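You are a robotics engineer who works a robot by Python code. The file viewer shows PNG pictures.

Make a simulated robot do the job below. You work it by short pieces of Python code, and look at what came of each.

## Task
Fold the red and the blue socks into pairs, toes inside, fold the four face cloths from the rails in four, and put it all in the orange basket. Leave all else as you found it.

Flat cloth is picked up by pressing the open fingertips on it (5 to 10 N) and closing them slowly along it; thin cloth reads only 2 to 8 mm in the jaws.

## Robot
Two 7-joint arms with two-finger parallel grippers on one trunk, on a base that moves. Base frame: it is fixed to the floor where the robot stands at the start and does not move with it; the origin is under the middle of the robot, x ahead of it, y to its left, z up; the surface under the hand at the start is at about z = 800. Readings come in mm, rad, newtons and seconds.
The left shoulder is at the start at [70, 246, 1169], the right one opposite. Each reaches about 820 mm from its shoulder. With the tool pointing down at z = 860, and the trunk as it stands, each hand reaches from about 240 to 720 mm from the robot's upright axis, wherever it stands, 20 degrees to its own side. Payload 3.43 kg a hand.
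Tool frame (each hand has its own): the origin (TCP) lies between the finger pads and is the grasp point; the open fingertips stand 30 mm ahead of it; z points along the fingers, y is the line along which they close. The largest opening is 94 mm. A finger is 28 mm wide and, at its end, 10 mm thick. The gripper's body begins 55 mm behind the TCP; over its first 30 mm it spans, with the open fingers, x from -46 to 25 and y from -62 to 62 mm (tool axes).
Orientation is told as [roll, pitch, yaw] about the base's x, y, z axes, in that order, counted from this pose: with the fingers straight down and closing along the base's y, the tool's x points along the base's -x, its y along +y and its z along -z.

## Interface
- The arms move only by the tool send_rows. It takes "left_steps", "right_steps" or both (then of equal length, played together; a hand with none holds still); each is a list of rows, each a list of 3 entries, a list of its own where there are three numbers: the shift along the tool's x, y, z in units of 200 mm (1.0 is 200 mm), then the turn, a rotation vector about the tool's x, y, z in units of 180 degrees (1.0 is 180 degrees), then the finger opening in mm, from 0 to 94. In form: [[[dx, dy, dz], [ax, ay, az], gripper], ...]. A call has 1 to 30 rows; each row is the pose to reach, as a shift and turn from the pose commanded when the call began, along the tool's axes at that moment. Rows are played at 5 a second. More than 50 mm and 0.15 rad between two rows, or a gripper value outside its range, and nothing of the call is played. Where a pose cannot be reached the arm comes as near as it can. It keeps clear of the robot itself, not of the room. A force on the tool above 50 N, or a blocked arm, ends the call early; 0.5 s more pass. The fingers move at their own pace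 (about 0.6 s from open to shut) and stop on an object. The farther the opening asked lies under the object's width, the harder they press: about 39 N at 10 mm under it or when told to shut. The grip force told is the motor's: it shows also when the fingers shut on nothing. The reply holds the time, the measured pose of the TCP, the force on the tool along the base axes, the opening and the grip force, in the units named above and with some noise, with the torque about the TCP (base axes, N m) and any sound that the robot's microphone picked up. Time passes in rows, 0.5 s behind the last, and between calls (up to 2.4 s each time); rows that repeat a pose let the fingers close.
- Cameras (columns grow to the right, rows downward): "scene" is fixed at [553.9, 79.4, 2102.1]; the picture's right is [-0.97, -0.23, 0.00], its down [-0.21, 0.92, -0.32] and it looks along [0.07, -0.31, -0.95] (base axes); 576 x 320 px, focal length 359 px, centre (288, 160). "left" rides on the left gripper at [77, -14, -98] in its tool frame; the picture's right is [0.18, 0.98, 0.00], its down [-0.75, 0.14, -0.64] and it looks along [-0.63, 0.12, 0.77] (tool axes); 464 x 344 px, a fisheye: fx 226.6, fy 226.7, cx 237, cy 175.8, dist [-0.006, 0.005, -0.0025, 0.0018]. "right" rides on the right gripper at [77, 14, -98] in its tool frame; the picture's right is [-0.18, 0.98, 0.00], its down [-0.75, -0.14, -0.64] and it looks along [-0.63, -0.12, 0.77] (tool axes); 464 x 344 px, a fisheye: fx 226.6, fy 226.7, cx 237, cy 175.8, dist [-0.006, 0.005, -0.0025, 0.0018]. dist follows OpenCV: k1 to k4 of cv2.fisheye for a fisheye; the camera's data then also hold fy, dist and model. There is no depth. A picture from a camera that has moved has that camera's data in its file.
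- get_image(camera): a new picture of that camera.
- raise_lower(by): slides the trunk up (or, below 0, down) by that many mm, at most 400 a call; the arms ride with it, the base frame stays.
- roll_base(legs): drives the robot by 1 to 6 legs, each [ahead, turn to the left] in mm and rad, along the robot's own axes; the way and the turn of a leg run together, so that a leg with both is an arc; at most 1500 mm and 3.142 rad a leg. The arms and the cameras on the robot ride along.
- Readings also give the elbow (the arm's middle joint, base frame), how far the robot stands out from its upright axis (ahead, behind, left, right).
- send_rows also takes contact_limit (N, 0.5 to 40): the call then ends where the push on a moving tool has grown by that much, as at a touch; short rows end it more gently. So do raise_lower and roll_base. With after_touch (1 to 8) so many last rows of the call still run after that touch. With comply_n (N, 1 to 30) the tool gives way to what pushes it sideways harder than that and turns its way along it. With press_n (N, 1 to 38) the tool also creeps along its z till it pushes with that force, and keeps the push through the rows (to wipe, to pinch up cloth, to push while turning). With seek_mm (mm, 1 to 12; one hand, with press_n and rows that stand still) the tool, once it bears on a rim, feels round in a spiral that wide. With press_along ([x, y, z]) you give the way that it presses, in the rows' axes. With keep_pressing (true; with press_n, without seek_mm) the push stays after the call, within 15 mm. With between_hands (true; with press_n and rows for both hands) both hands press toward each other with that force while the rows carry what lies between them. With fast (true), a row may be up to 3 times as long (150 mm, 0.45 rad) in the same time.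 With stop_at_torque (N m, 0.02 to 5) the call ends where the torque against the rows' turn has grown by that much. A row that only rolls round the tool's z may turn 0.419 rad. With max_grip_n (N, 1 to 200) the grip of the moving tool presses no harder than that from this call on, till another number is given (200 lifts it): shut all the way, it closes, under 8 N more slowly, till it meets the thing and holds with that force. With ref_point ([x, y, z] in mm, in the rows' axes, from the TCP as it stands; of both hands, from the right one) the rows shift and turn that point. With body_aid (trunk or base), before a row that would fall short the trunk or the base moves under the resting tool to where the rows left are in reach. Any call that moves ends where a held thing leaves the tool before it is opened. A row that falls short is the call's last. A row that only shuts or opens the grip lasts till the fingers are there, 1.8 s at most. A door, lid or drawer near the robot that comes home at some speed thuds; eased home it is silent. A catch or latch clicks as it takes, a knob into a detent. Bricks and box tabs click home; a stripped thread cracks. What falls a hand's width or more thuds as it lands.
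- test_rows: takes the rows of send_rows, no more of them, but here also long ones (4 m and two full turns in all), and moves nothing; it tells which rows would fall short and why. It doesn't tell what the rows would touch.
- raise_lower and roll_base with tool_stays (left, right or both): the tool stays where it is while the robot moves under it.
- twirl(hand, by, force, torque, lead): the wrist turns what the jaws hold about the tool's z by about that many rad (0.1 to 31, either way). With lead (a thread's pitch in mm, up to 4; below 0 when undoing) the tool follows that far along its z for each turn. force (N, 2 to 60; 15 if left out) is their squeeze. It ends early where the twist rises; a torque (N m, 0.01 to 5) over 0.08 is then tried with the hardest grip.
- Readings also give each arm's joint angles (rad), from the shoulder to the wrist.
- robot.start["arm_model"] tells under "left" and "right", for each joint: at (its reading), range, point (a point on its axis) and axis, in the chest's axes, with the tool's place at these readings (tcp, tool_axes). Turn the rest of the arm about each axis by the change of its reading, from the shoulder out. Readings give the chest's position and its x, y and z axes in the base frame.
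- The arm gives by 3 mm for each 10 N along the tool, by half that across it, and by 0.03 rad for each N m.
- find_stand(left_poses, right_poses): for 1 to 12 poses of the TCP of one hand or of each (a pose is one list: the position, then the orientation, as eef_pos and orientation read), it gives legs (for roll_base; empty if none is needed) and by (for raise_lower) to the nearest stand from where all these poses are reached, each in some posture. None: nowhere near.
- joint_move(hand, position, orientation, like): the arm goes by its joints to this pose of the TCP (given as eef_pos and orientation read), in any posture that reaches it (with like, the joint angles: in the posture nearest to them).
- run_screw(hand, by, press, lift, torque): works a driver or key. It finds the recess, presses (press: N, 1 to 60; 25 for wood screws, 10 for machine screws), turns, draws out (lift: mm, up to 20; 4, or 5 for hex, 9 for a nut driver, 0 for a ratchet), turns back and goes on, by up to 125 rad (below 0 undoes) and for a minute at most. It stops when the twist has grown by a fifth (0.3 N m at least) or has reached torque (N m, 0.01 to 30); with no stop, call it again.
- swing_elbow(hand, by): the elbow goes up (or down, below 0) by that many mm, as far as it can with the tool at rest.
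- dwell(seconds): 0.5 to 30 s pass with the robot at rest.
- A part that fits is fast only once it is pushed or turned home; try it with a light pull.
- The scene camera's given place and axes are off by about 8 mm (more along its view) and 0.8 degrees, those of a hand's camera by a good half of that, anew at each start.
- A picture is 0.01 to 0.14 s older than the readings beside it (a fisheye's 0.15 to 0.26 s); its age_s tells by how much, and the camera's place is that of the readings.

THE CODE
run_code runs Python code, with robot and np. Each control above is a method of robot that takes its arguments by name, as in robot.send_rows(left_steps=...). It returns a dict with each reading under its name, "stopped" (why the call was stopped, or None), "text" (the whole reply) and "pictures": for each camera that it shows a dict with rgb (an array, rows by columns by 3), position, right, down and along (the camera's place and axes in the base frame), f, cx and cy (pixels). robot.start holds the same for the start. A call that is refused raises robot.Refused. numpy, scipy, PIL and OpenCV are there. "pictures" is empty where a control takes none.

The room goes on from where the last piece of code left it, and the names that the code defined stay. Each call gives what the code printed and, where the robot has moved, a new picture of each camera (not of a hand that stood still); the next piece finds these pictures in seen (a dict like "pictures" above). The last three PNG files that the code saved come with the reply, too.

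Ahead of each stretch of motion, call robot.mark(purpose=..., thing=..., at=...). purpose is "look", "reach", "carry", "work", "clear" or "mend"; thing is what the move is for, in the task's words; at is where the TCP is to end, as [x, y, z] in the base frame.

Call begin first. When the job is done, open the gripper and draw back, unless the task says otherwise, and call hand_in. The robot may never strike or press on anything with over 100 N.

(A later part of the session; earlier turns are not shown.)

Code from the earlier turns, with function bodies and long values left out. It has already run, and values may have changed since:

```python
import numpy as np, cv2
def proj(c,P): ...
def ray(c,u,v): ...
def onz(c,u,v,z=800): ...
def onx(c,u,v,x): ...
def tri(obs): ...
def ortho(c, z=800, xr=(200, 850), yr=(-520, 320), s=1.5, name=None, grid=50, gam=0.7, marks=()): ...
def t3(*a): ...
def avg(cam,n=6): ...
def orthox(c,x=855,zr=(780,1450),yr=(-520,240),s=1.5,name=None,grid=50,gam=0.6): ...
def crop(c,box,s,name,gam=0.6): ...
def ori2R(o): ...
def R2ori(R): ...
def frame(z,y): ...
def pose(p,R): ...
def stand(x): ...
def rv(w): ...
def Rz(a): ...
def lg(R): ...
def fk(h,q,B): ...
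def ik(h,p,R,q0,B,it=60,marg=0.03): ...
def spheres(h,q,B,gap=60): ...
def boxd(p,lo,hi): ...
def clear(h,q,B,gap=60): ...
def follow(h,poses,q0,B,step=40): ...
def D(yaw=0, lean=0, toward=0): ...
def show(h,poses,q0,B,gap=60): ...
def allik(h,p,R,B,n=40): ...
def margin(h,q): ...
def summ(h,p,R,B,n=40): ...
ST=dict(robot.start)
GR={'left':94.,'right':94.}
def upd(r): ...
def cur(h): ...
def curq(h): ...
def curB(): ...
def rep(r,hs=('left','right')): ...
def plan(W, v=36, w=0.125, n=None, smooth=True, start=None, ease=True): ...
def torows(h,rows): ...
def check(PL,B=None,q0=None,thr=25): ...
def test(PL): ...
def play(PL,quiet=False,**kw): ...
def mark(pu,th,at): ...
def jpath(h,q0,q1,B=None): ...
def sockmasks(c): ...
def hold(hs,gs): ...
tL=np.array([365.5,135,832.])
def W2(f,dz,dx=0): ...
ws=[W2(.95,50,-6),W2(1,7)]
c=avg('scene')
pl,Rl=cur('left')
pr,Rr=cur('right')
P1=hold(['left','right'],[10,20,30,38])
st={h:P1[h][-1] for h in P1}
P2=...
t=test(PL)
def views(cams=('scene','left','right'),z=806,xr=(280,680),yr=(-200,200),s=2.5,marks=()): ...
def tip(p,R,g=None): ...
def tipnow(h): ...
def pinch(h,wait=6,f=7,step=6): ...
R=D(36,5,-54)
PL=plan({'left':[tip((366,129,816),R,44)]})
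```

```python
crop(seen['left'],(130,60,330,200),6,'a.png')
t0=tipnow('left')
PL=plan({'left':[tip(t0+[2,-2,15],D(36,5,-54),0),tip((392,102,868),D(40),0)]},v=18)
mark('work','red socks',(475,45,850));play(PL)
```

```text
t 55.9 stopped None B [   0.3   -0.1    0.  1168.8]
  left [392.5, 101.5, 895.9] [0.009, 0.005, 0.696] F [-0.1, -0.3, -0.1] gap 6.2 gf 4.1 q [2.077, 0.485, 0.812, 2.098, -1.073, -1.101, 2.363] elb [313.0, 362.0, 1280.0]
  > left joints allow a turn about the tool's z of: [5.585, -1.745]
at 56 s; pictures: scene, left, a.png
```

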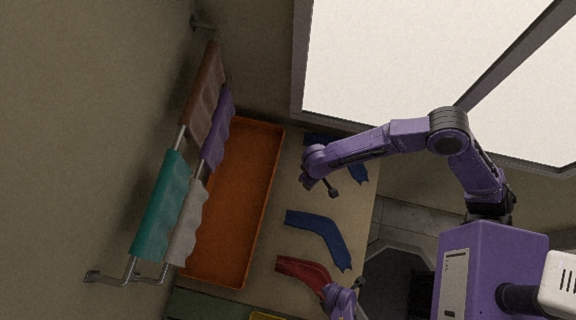

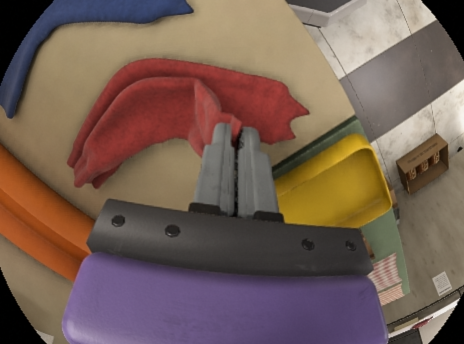

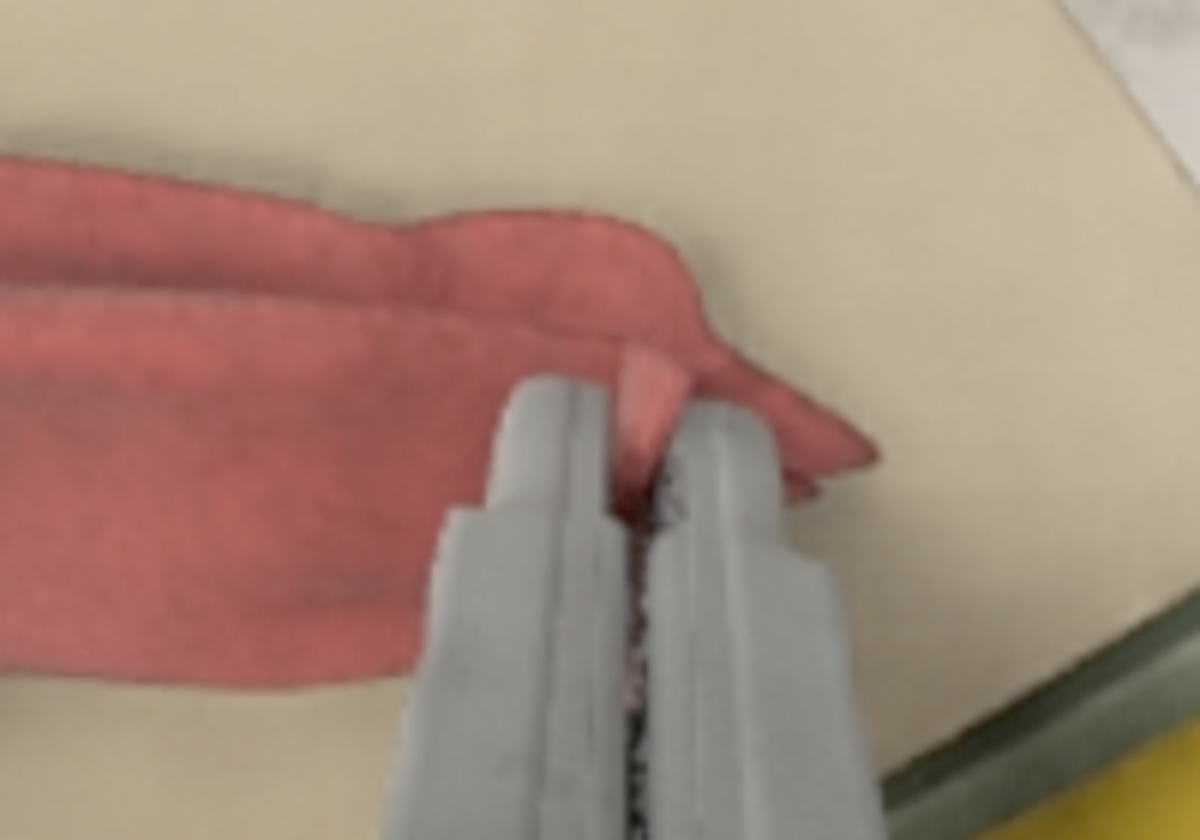

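```python
Re=D(52,38,143)
PL=plan({'left':[tip((425,75,872),D(46,15,143),0),tip((455,52,848),D(50,30,143),0),tip((467,44,822),Re,0)]},v=20,w=.1)
check(PL);t=test(PL)
if 'every' in t:
    mark('work','red socks',tip((467,44,822),Re)[0]);play(PL)
```

```text
left 9 rows err 0 q_end [ 1.56 -0.24  0.74  0.72 -0.08 -2.12  2.4 ] elb [ 346.  158. 1145.] {}
arm-arm (97, 8, 'fore', 'body')
test: every row is in reach
t 58.1 stopped None B [   0.1   -0.2    0.  1168.7]
  left [481.7, 32.6, 845.7] [0.658, 0.01, 0.906] F [-0.2, -1.3, 3.2] gap 4.0 gf 39.4 q [1.573, -0.243, 0.73, 0.737, -0.077, -2.101, 2.388] elb [346.0, 158.0, 1147.0]
  > left joints allow a turn about the tool's z of: [5.934, -0.698]
at 58 s; pictures: scene, left
```

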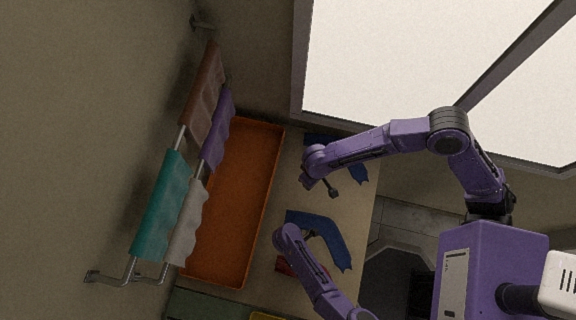

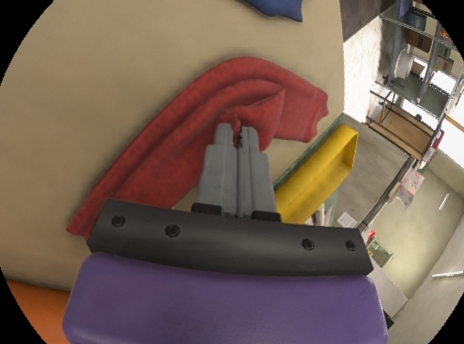

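```python
t0=tipnow('left');z=Re[:,2]
P1={'left':[tip(t0+[0,0,3],Re,14),tip(t0+[0,0,6],Re,20)]}
P2=plan({'left':[tip(t0-z*25+[0,0,10],Re,22),tip((450,55,885),D(46,18,143),36),tip((375,122,870),D(36),40)]},start={'left':P1['left'][-1]},v=28)
PL={'left':P1['left']+P2['left']};check(PL)
mark('clear','red socks',(375,122,900));play(PL)
ortho(seen['left'],z=806,name='a.png',xr=(280,680),yr=(-200,200),s=2.5);crop(seen['left'],(40,40,340,220),4,'b.png')
```

```text
left 12 rows err 0 q_end [ 2.2   0.49  0.7   2.2  -1.09 -0.99  2.27] elb [ 297.  366. 1306.] {}
arm-arm (84, 3, 'fore', 'body')
t 61.0 stopped None B [   0.4   -0.3    0.  1168.7]
  left [375.0, 121.6, 900.0] [0.002, 0.002, 0.637] F [0.2, 0.1, 0.6] gap 38.8 gf 0.0 q [2.142, 0.552, 0.757, 2.197, -1.117, -1.075, 2.314] elb [298.0, 381.0, 1290.0]
  > left joints allow a turn about the tool's z of: [5.585, -1.92]
at 61 s; pictures: scene, left, a.png, b.png
```

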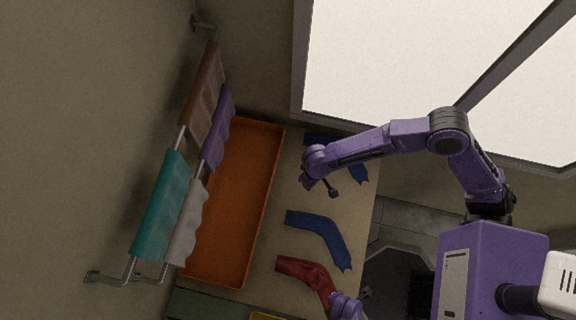

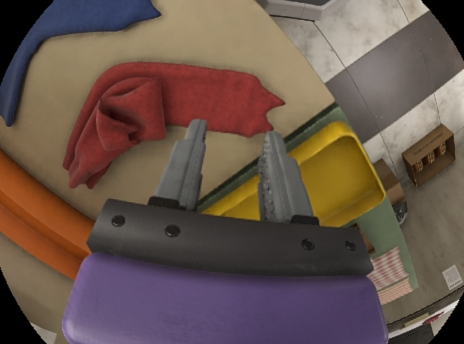

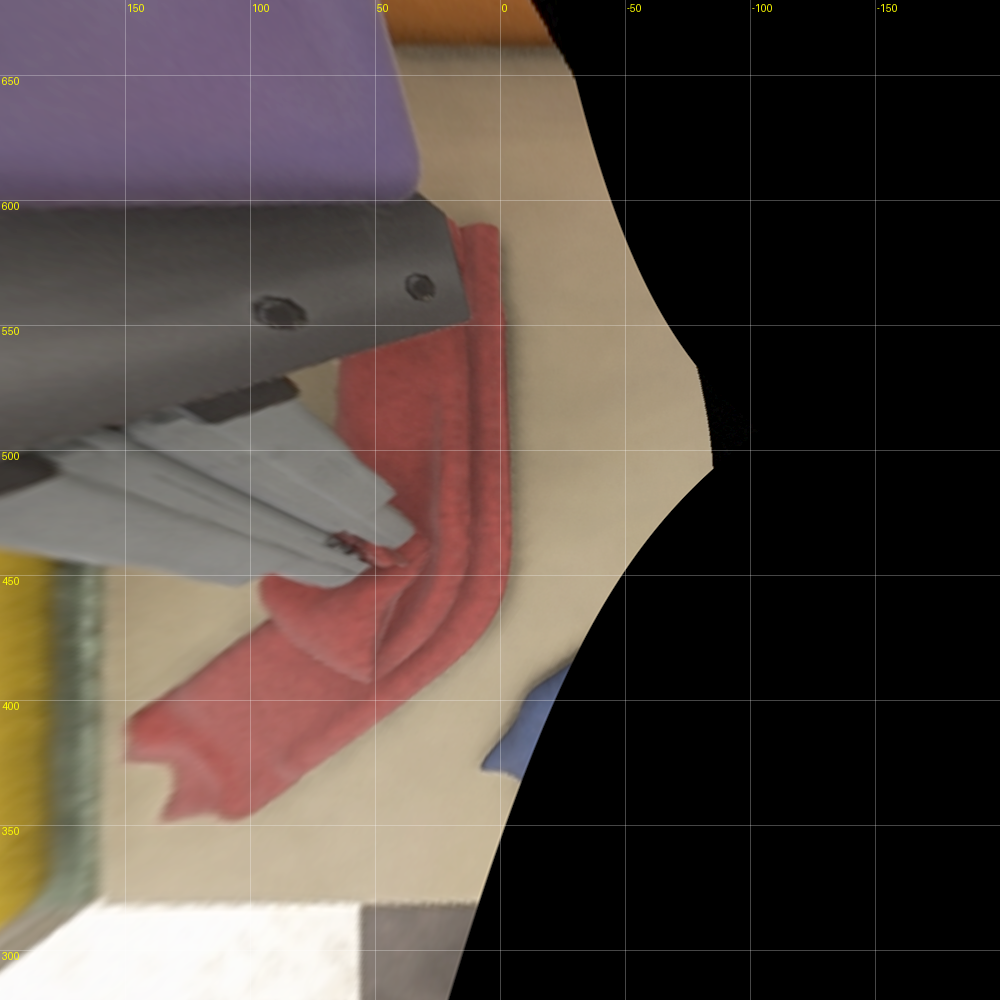

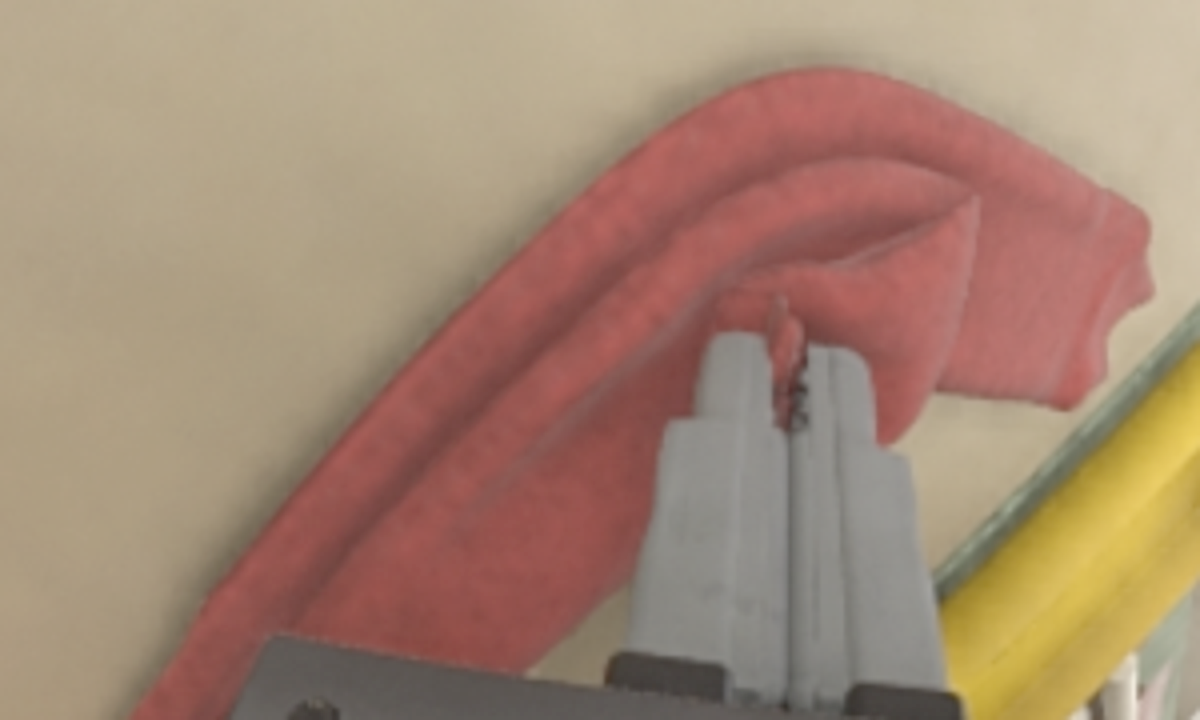

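```python
ortho(seen['left'],z=806,name='a.png',xr=(280,680),yr=(-200,200),s=2.5);crop(seen['left'],(40,40,340,220),4,'b.png');ortho(seen['scene'],z=815,name='c.png',xr=(280,680),yr=(-200,200),s=2.5)
```

```text
at 61 s; pictures: a.png, b.png, c.png
```

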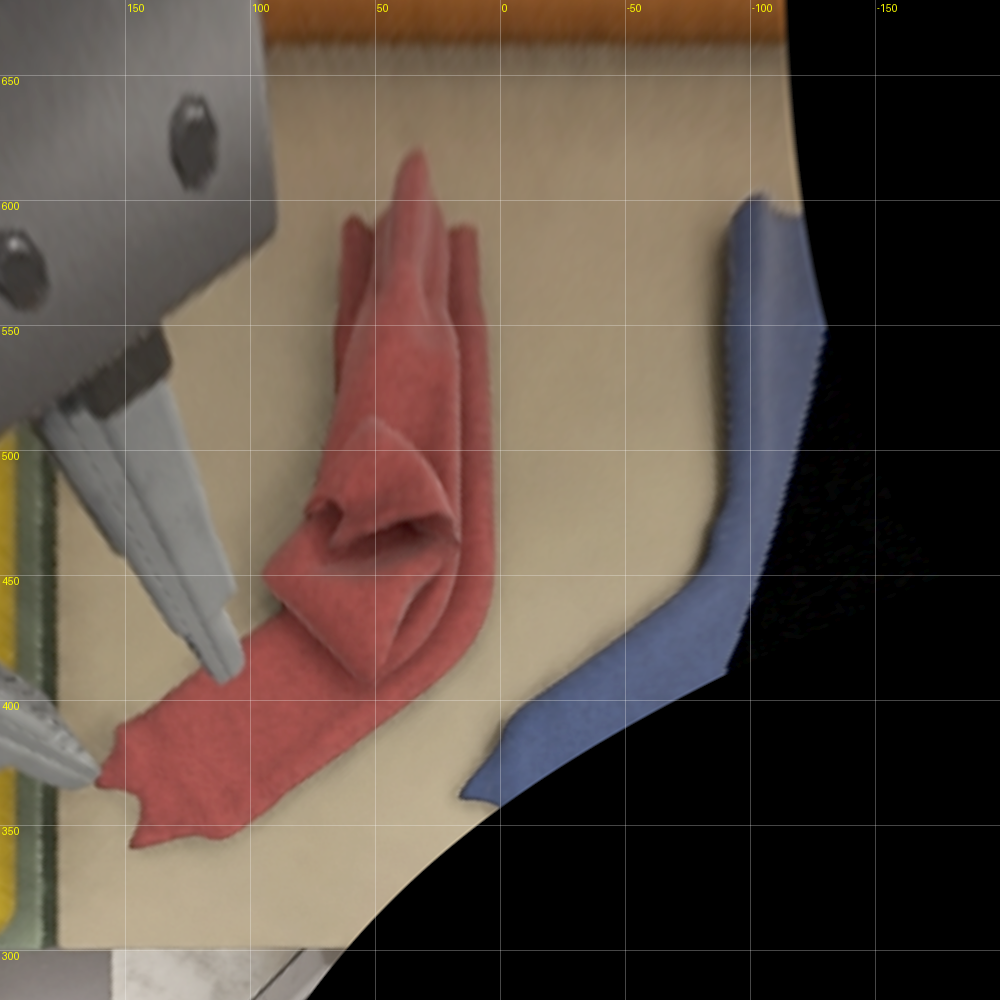

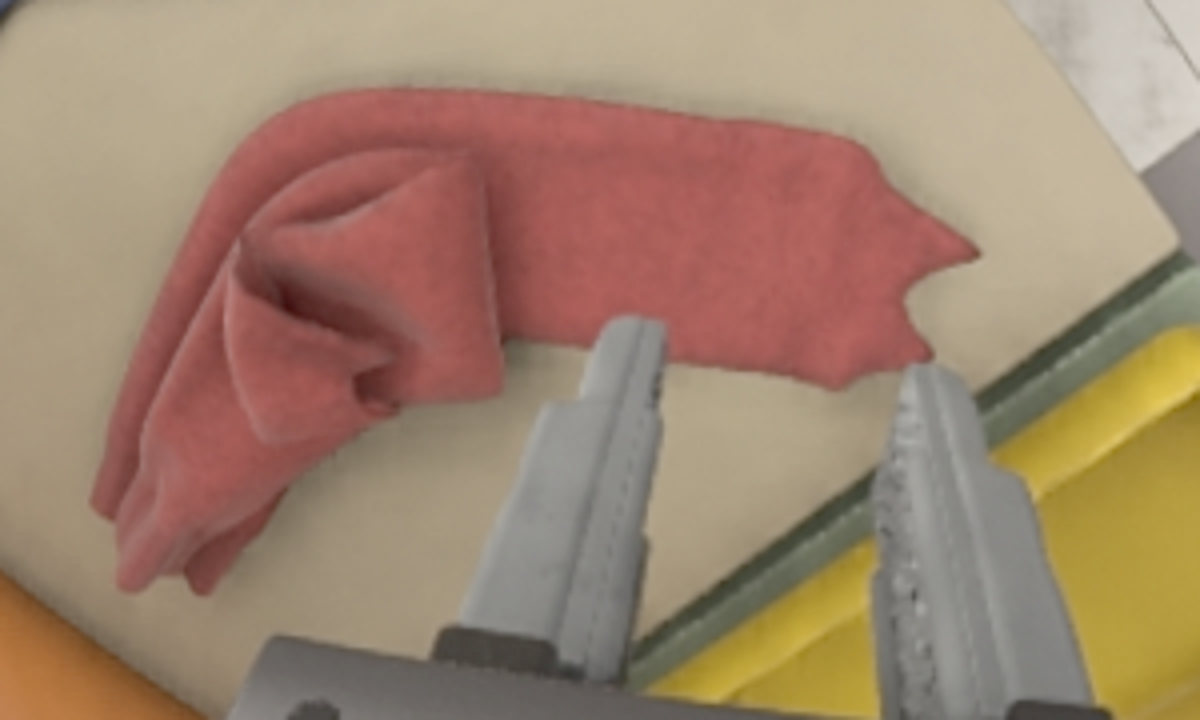

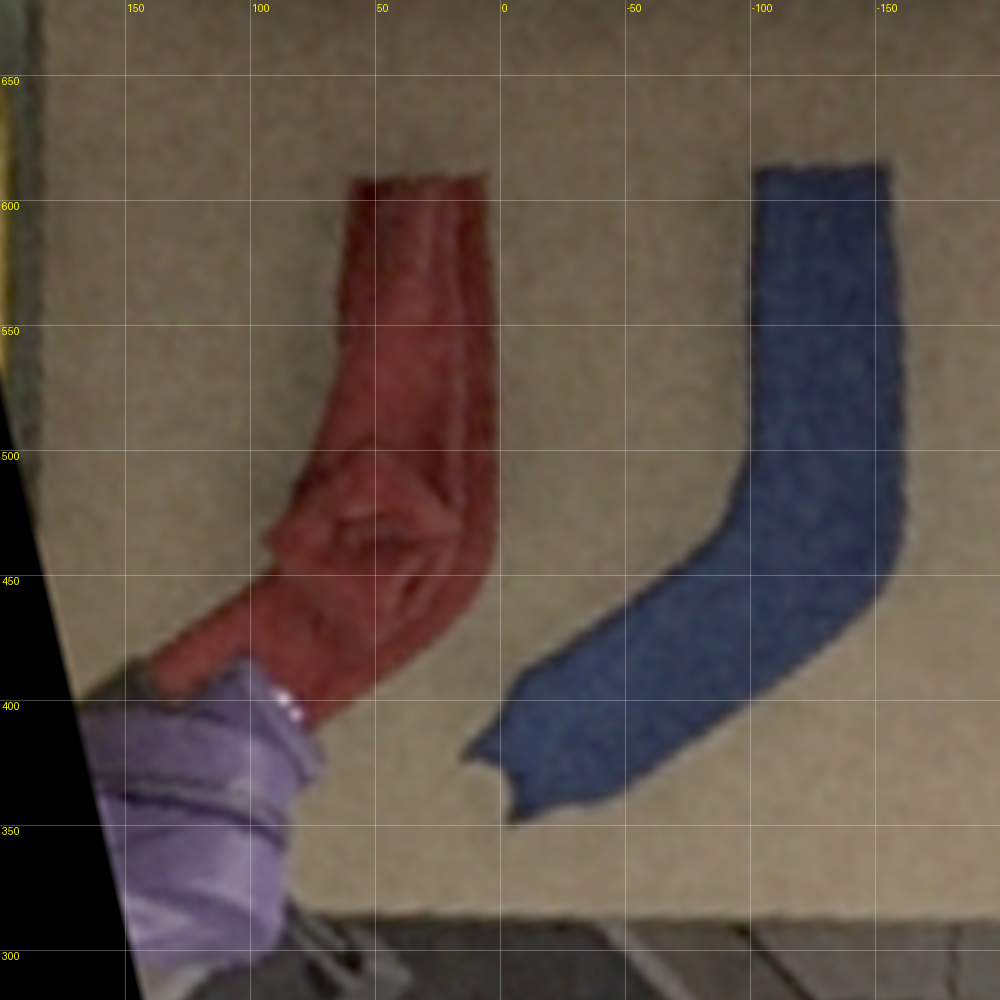

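```python
def pinch(h,wait=5,f=7,step=6):
    g=GR[h];n=max(1,int(np.ceil((g-12)/step)));gs=[None]*wait+list(np.linspace(g,12,n+1)[1:])+[0,0,0]
    r=play(hold([h],gs),press_n=f);print('tip',tipnow(h));return r
def pic(cam): return robot.get_image(camera=cam)['pictures'][cam]
R=D(32)
mark('reach','red socks',(367,129,832));play(plan({'left':[tip((367,129,812),R,30)]}),quiet=True)
r=pinch('left')
if ST['left_finger_gap']>1.5:
    t0=tipnow('left')
    PL=plan({'left':[tip(t0+[2,-2,15],R,0),tip((392,100,862),D(40),0),tip((428,72,874),D(46,15,143),0),tip((455,52,856),D(50,30,143),0),tip((466,45,834),Re,0)]},v=20,w=.1)
    mark('work','red socks',tip((466,45,834),Re)[0]);play(PL)
```

```text
t 76.0 stopped None B [  -0.4   -0.1    0.  1168.1]
  left [366.6, 129.2, 832.1] [0.003, -0.003, 0.552] F [0.1, 0.7, 6.6] gap 4.3 gf 8.1 q [1.986, 0.496, 0.679, 2.152, -1.36, -0.951, 2.307] elb [321.0, 367.0, 1253.0]
  > left joints allow a turn about the tool's z of: [5.411, -0.698]
tip [366.63 129.32 802.1 ]
t 79.1 stopped None B [   0.1    0.     0.  1169.1]
  left [481.0, 34.6, 855.4] [0.661, 0.017, 0.909] F [0.2, -1.6, 3.4] gap 4.3 gf 8.2 q [1.607, -0.232, 0.717, 0.773, -0.045, -2.1, 2.388] elb [348.0, 161.0, 1157.0]
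  > left joints allow a turn about the tool's z of: [6.109, -0.698]
at 79 s; pictures: scene, left
```

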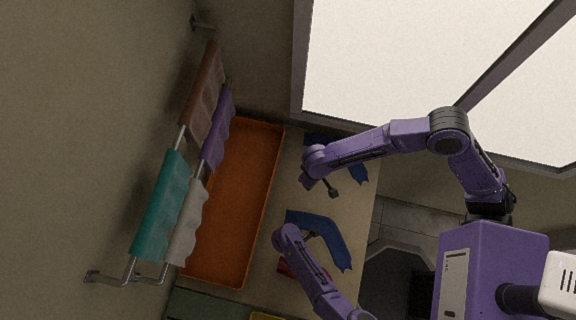

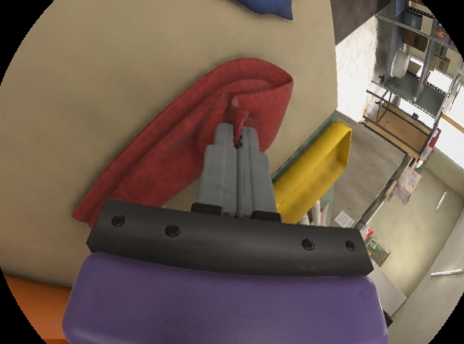

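```python
t0=tipnow('left');z=Re[:,2]
P1={'left':[tip(t0+[0,0,1],Re,14),tip(t0+[0,0,3],Re,18)]}
P2=plan({'left':[tip(t0-z*22+[0,0,4],Re,20),tip((505,35,885),D(25,20,143),28),tip((540,35,890),D(-35,8,160),35),tip((575,33,868),D(-90,7,180),35)]},start={'left':P1['left'][-1]},v=28,w=.14)
PL={'left':P1['left']+P2['left']};check(PL);t=test(PL)
if 'every' in t:
    mark('reach','red socks',(587,33,835));play(PL)
c=pic('left');ortho(c,z=806,name='a.png',xr=(350,700),yr=(-100,200),s=3);crop(c,(40,0,420,220),3,'b.png')
```

```text
left 23 rows err 0 q_end [ 1.51  0.14  1.39  0.98 -0.87 -1.76 -0.2 ] elb [ 360.  258. 1147.] {}
arm-arm (86, 3, 'fore', 'body')
test: every row is in reach
t 84.3 stopped None B [   0.3    0.     0.  1167.1]
  left [578.8, 32.9, 897.2] [-0.12, 0.009, -1.569] F [-0.2, -0.3, 0.7] gap 35.3 gf 0.0 q [1.513, 0.138, 1.395, 0.979, -0.878, -1.777, -0.187] elb [360.0, 257.0, 1145.0]
  > left joints allow a turn about the tool's z of: [2.967, -3.84]
at 84 s; pictures: scene, left, a.png, b.png
```

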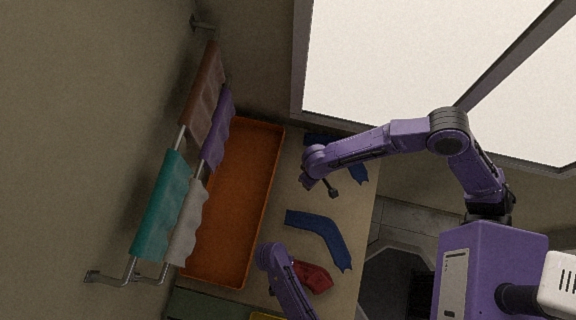

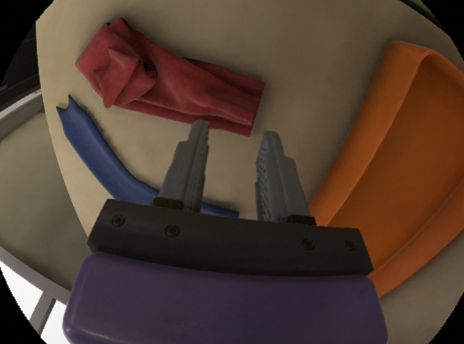

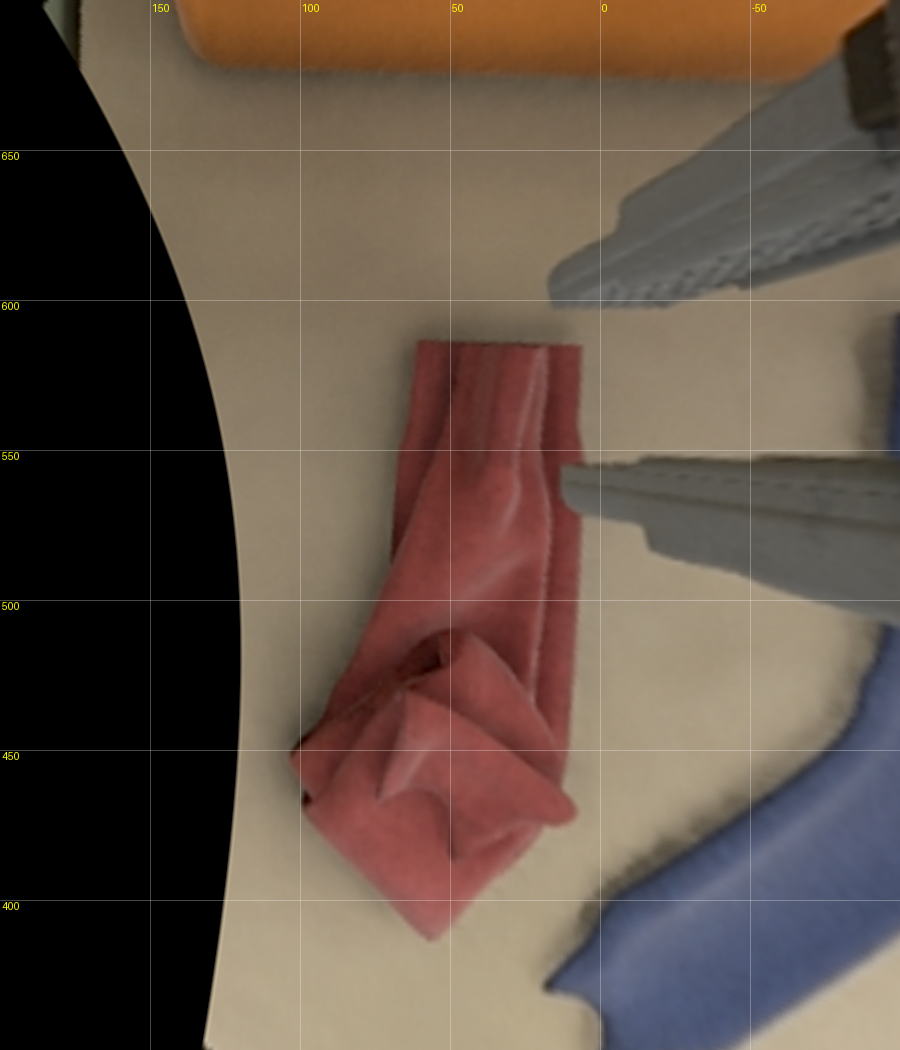

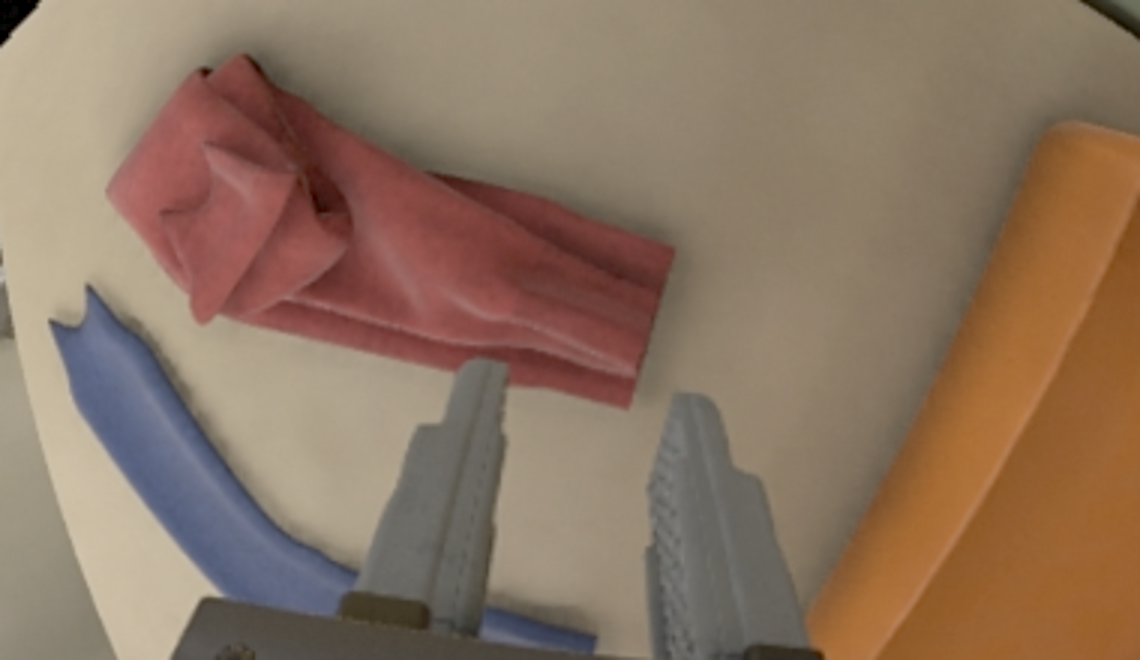

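```python
def sweep(h,d,f=7,wait=6,step=6,gend=4):
    # press, then close while the finger on the side d stays where it is
    r=play(hold([h],[None]*wait),press_n=f,quiet=True);print('touch',tipnow(h),ST[h+'_contact_force'])
    if r['stopped']: return r
    p,R=cur(h);g=GR[h];d=np.array(d,float);y=R[:,1]*np.sign(R[:,1]@d)
    n=max(1,int(np.ceil((g-12)/step)));gs=list(np.linspace(g,12,n+1)[1:])+[0,0,0]
    yh=y.copy();yh[2]=0;yh/=np.linalg.norm(yh)
    r=play({h:[(p+yh*(g-max(a,gend))/2,R,a) for a in gs]},press_n=f);print('tip',tipnow(h));return r
R=D(-90,7,180)
mark('reach','red socks',(578,35,834));play(plan({'left':[tip((575,35,816),R,36)]}),quiet=True)
r=sweep('left',(-1,0,0))
crop(pic('left'),(130,60,330,200),5,'a.png')
t0=tipnow('left')
PL=plan({'left':[tip(t0+[-2,0,15],R,0),tip((530,38,858),D(-90),0)]},v=18)
mark('work','red socks',(390,55,865));play(PL)
```

```text
touch [573.05  34.64 806.92] [0.3, -0.7, 1.4]
t 88.7 stopped None B [  -0.2   -0.1    0.  1169.1]
  left [561.0, 35.0, 834.2] [-0.117, -0.003, -1.569] F [2.0, -0.4, 5.9] gap 5.0 gf 10.9 q [1.408, 0.162, 1.363, 1.021, -1.005, -1.627, -0.227] elb [356.0, 264.0, 1116.0]
  > left joints allow a turn about the tool's z of: [2.793, -3.84]
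tip [557.5   34.9  804.41]
t 90.3 stopped None B [   0.1   -0.1    0.  1169.4]
  left [529.8, 38.3, 886.5] [-0.005, -0.002, -1.569] F [0.2, 0.0, -0.3] gap 5.0 gf 10.8 q [1.548, 0.328, 1.337, 1.414, -1.079, -1.587, -0.014] elb [353.0, 312.0, 1156.0]
  > left joints allow a turn about the tool's z of: [3.142, -3.84]
at 90 s; pictures: scene, left, a.png
```

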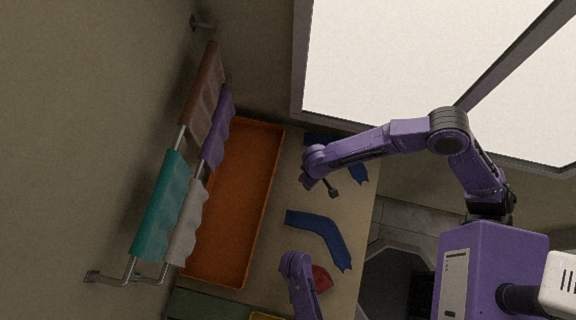

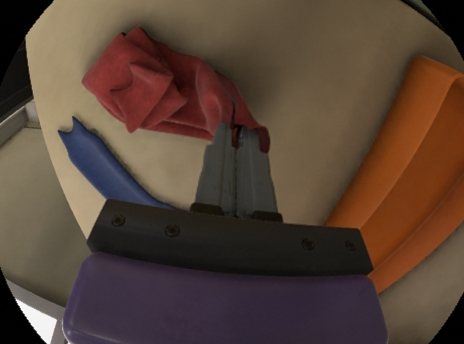

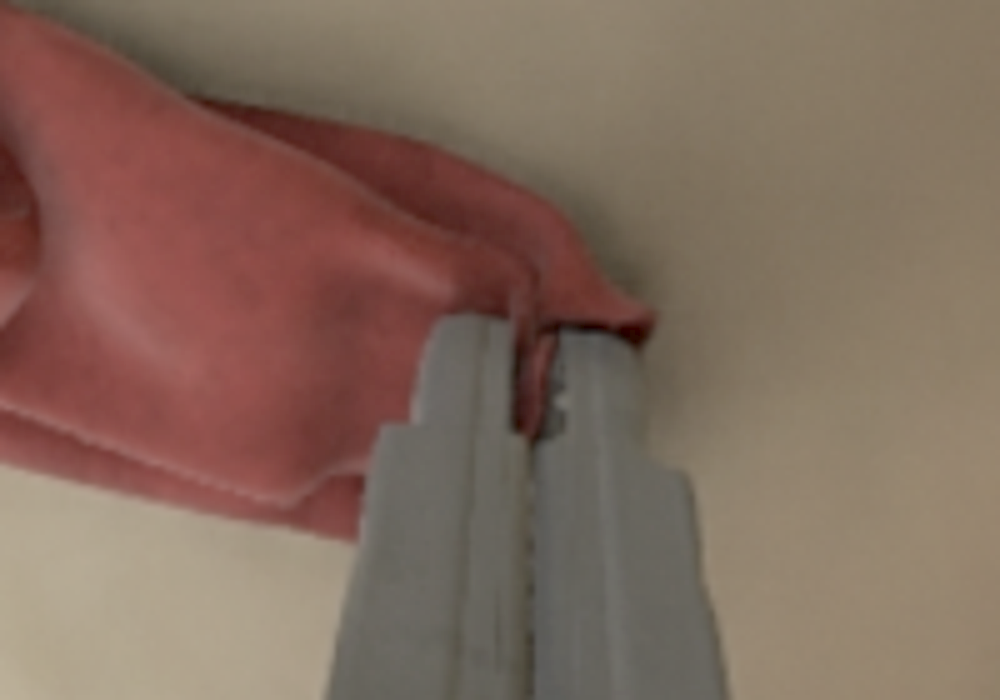

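```python
Re=D(-100,38,-10)
PL=plan({'left':[tip((485,45,882),D(-94,12,-10),0),tip((442,52,868),D(-98,28,-10),0),tip((418,56,840),Re,0)]},v=20,w=.1)
check(PL);t=test(PL)
if 'every' in t:
    mark('work','red socks',tip((418,56,840),Re)[0]);play(PL)
crop(pic('left'),(60,20,400,220),3,'a.png')
```

```text
left 10 rows err 0 q_end [ 1.53  0.59  1.06  2.29 -2.2  -1.56  0.72] elb [ 324.  386. 1144.] {}
arm-arm (152, 0, 'fore', 'cam')
test: every row is in reach
t 92.7 stopped None B [   0.1    0.1    0.  1170.9]
  left [400.1, 58.4, 864.5] [0.66, -0.002, -1.744] F [-0.2, 0.9, -0.9] gap 5.0 gf 10.8 q [1.517, 0.593, 1.07, 2.29, -2.197, -1.562, 0.717] elb [324.0, 386.0, 1143.0]
  > left joints allow a turn about the tool's z of: [4.014, -3.491]
at 93 s; pictures: scene, left, a.png
```

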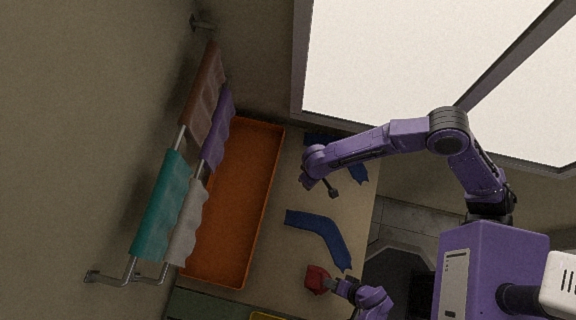

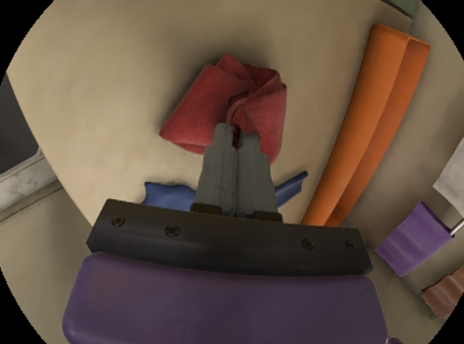

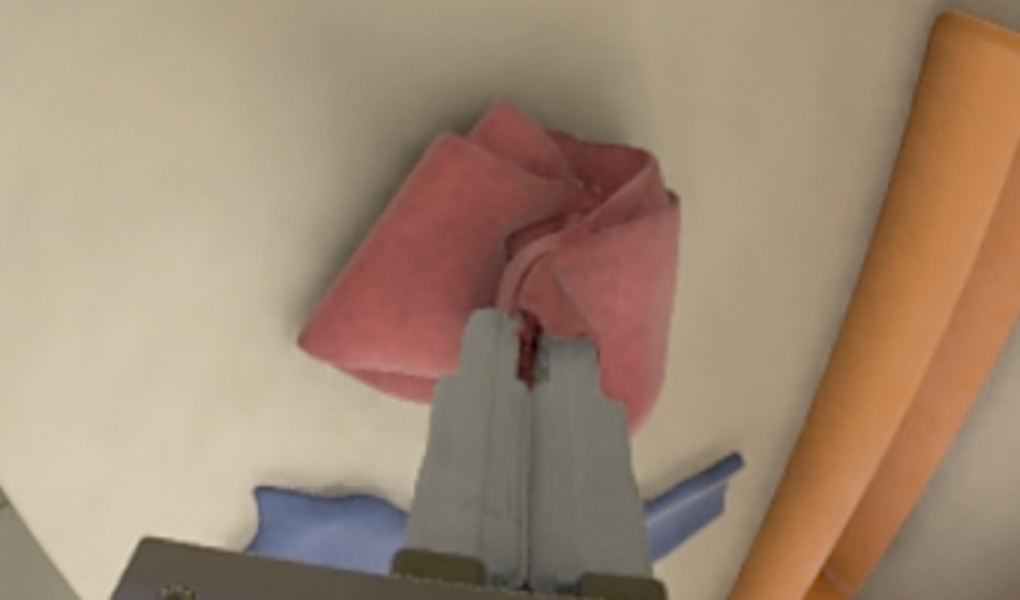

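```python
ortho(seen['left'],z=820,name='a.png',xr=(300,560),yr=(-60,180),s=4);ortho(seen['scene'],z=820,name='b.png',xr=(300,560),yr=(-60,180),s=4);crop(seen['left'],(330,100,464,330),5,'c.png')
A3=dict(seen)
```

```text
at 93 s; pictures: a.png, b.png, c.png
```

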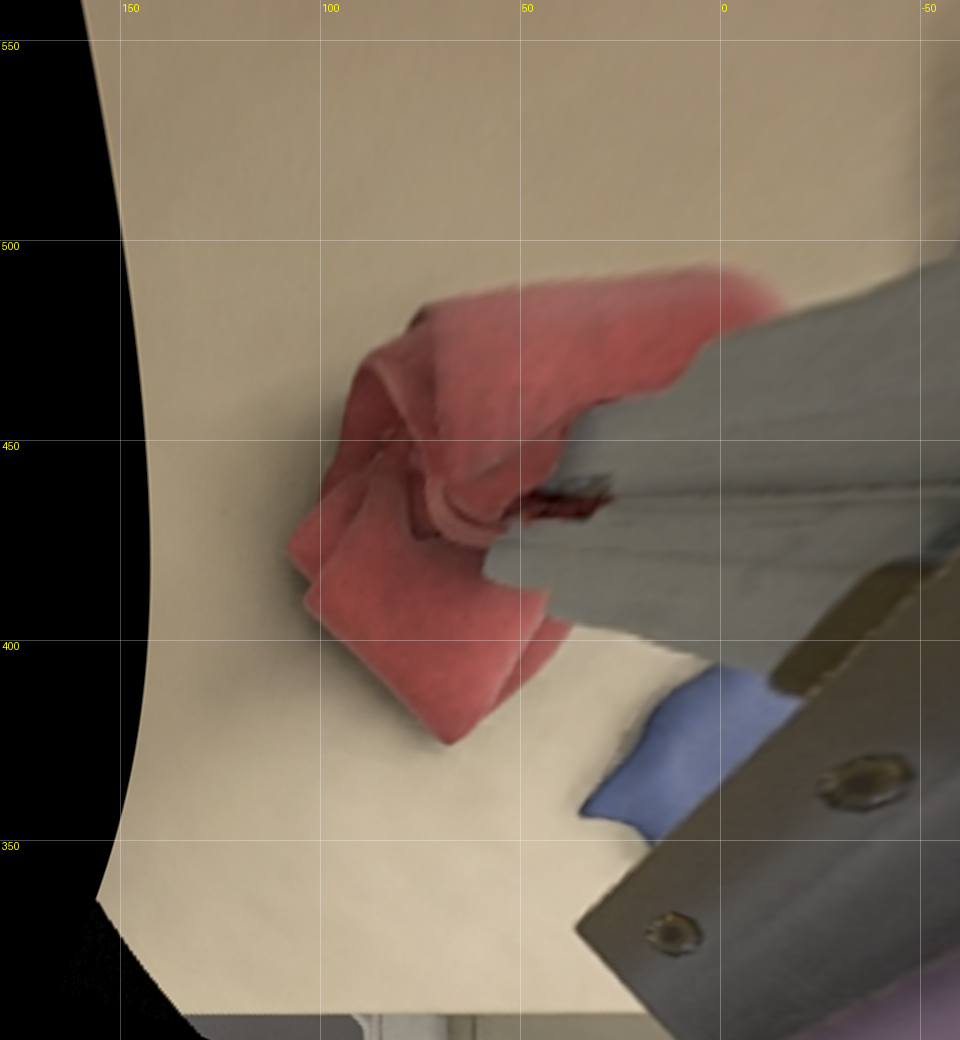

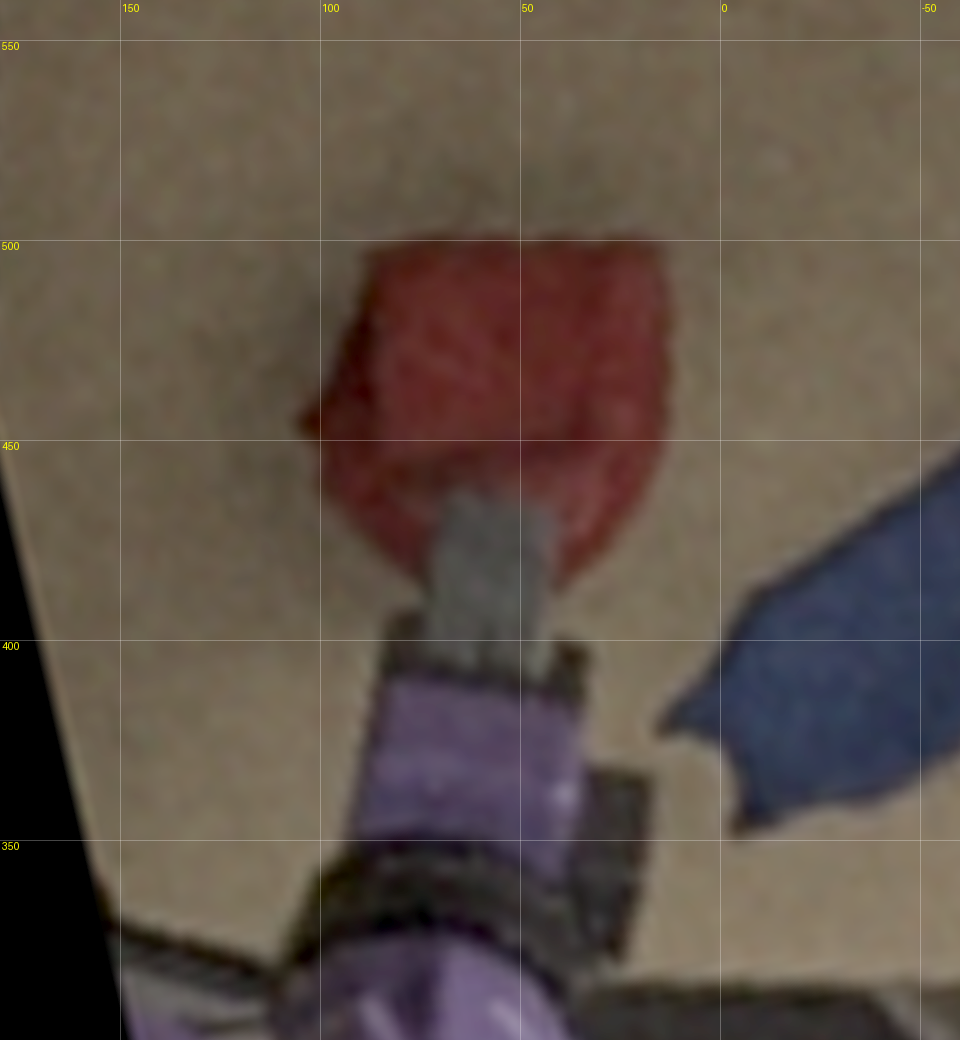

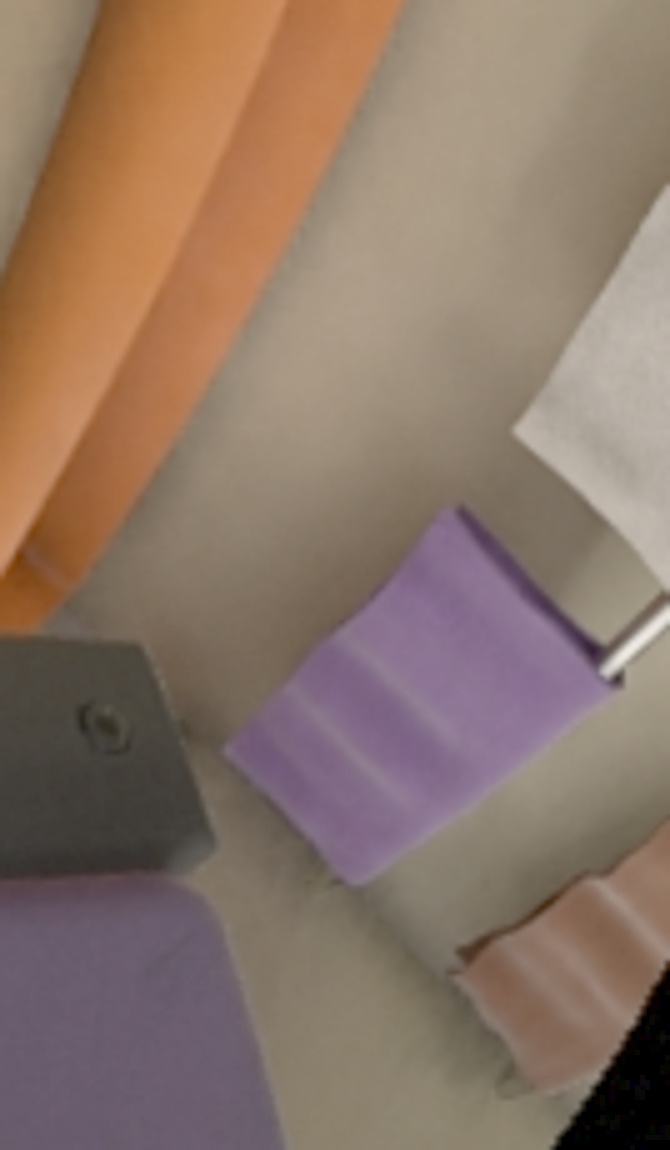

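```python
Re=D(-100,42,-10)
PL=plan({'left':[tip((404,61,836),Re,0),tip((399,62,826),Re,0)]},v=9,w=.1)
check(PL)
mark('work','red socks',tip((399,62,826),Re)[0]);play(PL)
c=pic('left');crop(c,(130,30,330,190),5,'a.png')
```

```text
left 5 rows err 0 q_end [ 1.45  0.59  1.    2.33 -2.36 -1.65  0.84] elb [ 320.  388. 1125.] {}
arm-arm (226, 0, 'body', 'cam')
t 94.0 stopped None B [   0.2    0.1    0.  1169.1]
  left [378.7, 66.7, 847.1] [0.736, 0.002, -1.75] F [-0.6, 0.4, -1.1] gap 5.0 gf 10.6 q [1.447, 0.602, 1.002, 2.337, -2.367, -1.653, 0.829] elb [319.0, 390.0, 1122.0]
  > left joints allow a turn about the tool's z of: [3.316, -3.142]
at 94 s; pictures: scene, left, a.png
```

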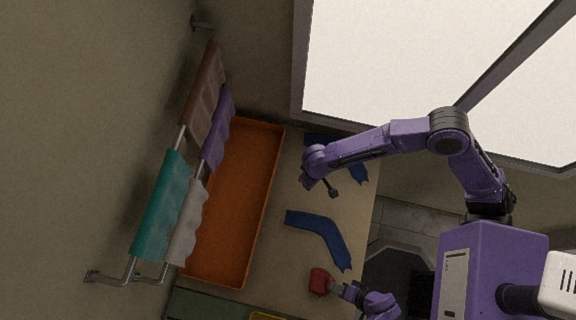

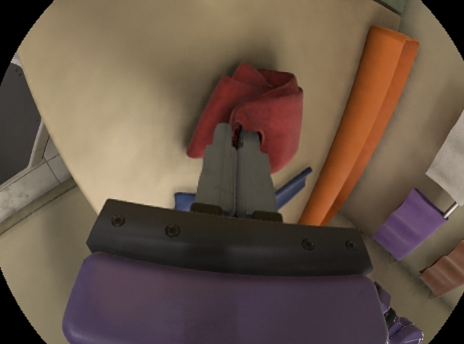

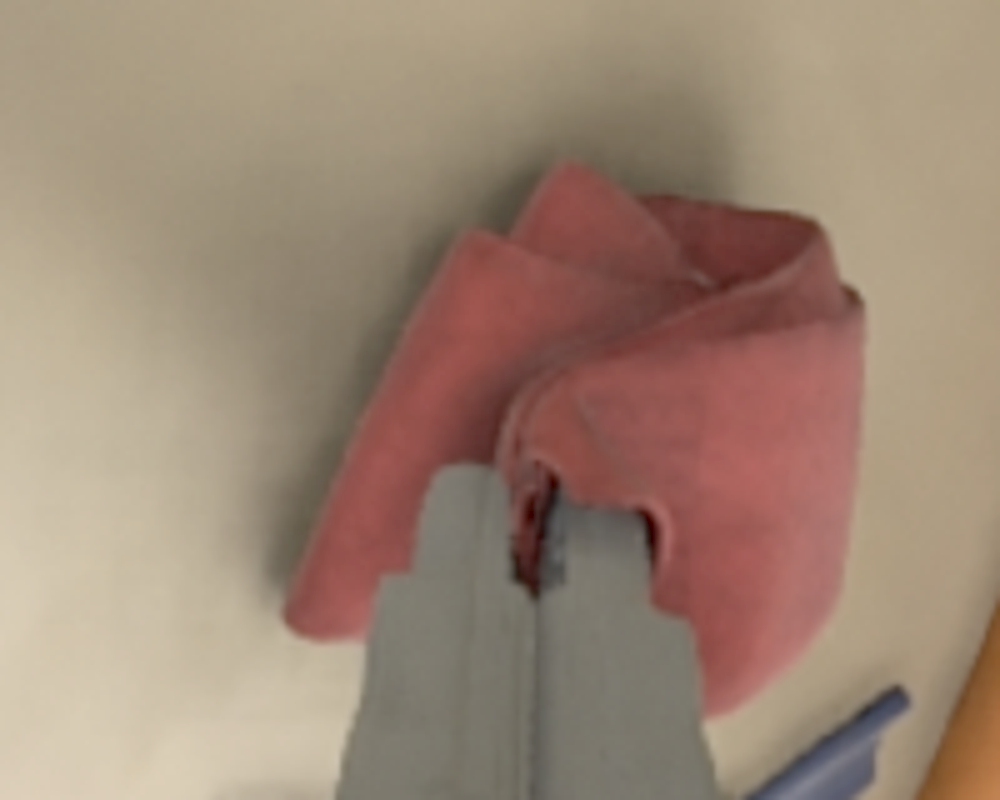

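```python
t0=tipnow('left');z=Re[:,2]
P1={'left':[tip(t0+[0,0,2],Re,14),tip(t0+[0,0,4],Re,17)]}
P2=plan({'left':[tip(t0-z*26+[0,0,5],Re,18),tip((385,62,875),D(-100,28,-10),60)]},start={'left':P1['left'][-1]},v=16,w=.1)
PL={'left':P1['left']+P2['left']};check(PL);t=test(PL)
if 'every' in t:
    mark('clear','red socks',(371,64,901));play(PL)
c=pic('left');crop(c,(130,30,380,200),5,'a.png');ortho(c,z=815,name='b.png',xr=(300,560),yr=(-60,180),s=4);ortho(pic('scene'),z=815,name='c.png',xr=(300,560),yr=(-60,180),s=4)
```

```text
left 8 rows err 0 q_end [ 1.6   0.65  1.18  2.39 -1.86 -1.6   0.62] elb [ 317.  400. 1165.] {}
arm-arm (216, 7, 'body', 'cam')
test: every row is in reach
t 95.9 stopped None B [   0.3   -0.1    0.  1168.9]
  left [371.0, 63.9, 901.9] [0.492, 0.0, -1.744] F [-0.8, 0.2, -1.6] gap 60.1 gf 0.1 q [1.6, 0.649, 1.185, 2.388, -1.855, -1.611, 0.63] elb [317.0, 399.0, 1164.9]
  > left joints allow a turn about the tool's z of: [4.189, -2.443]
at 96 s; pictures: scene, left, a.png, b.png, c.png
```

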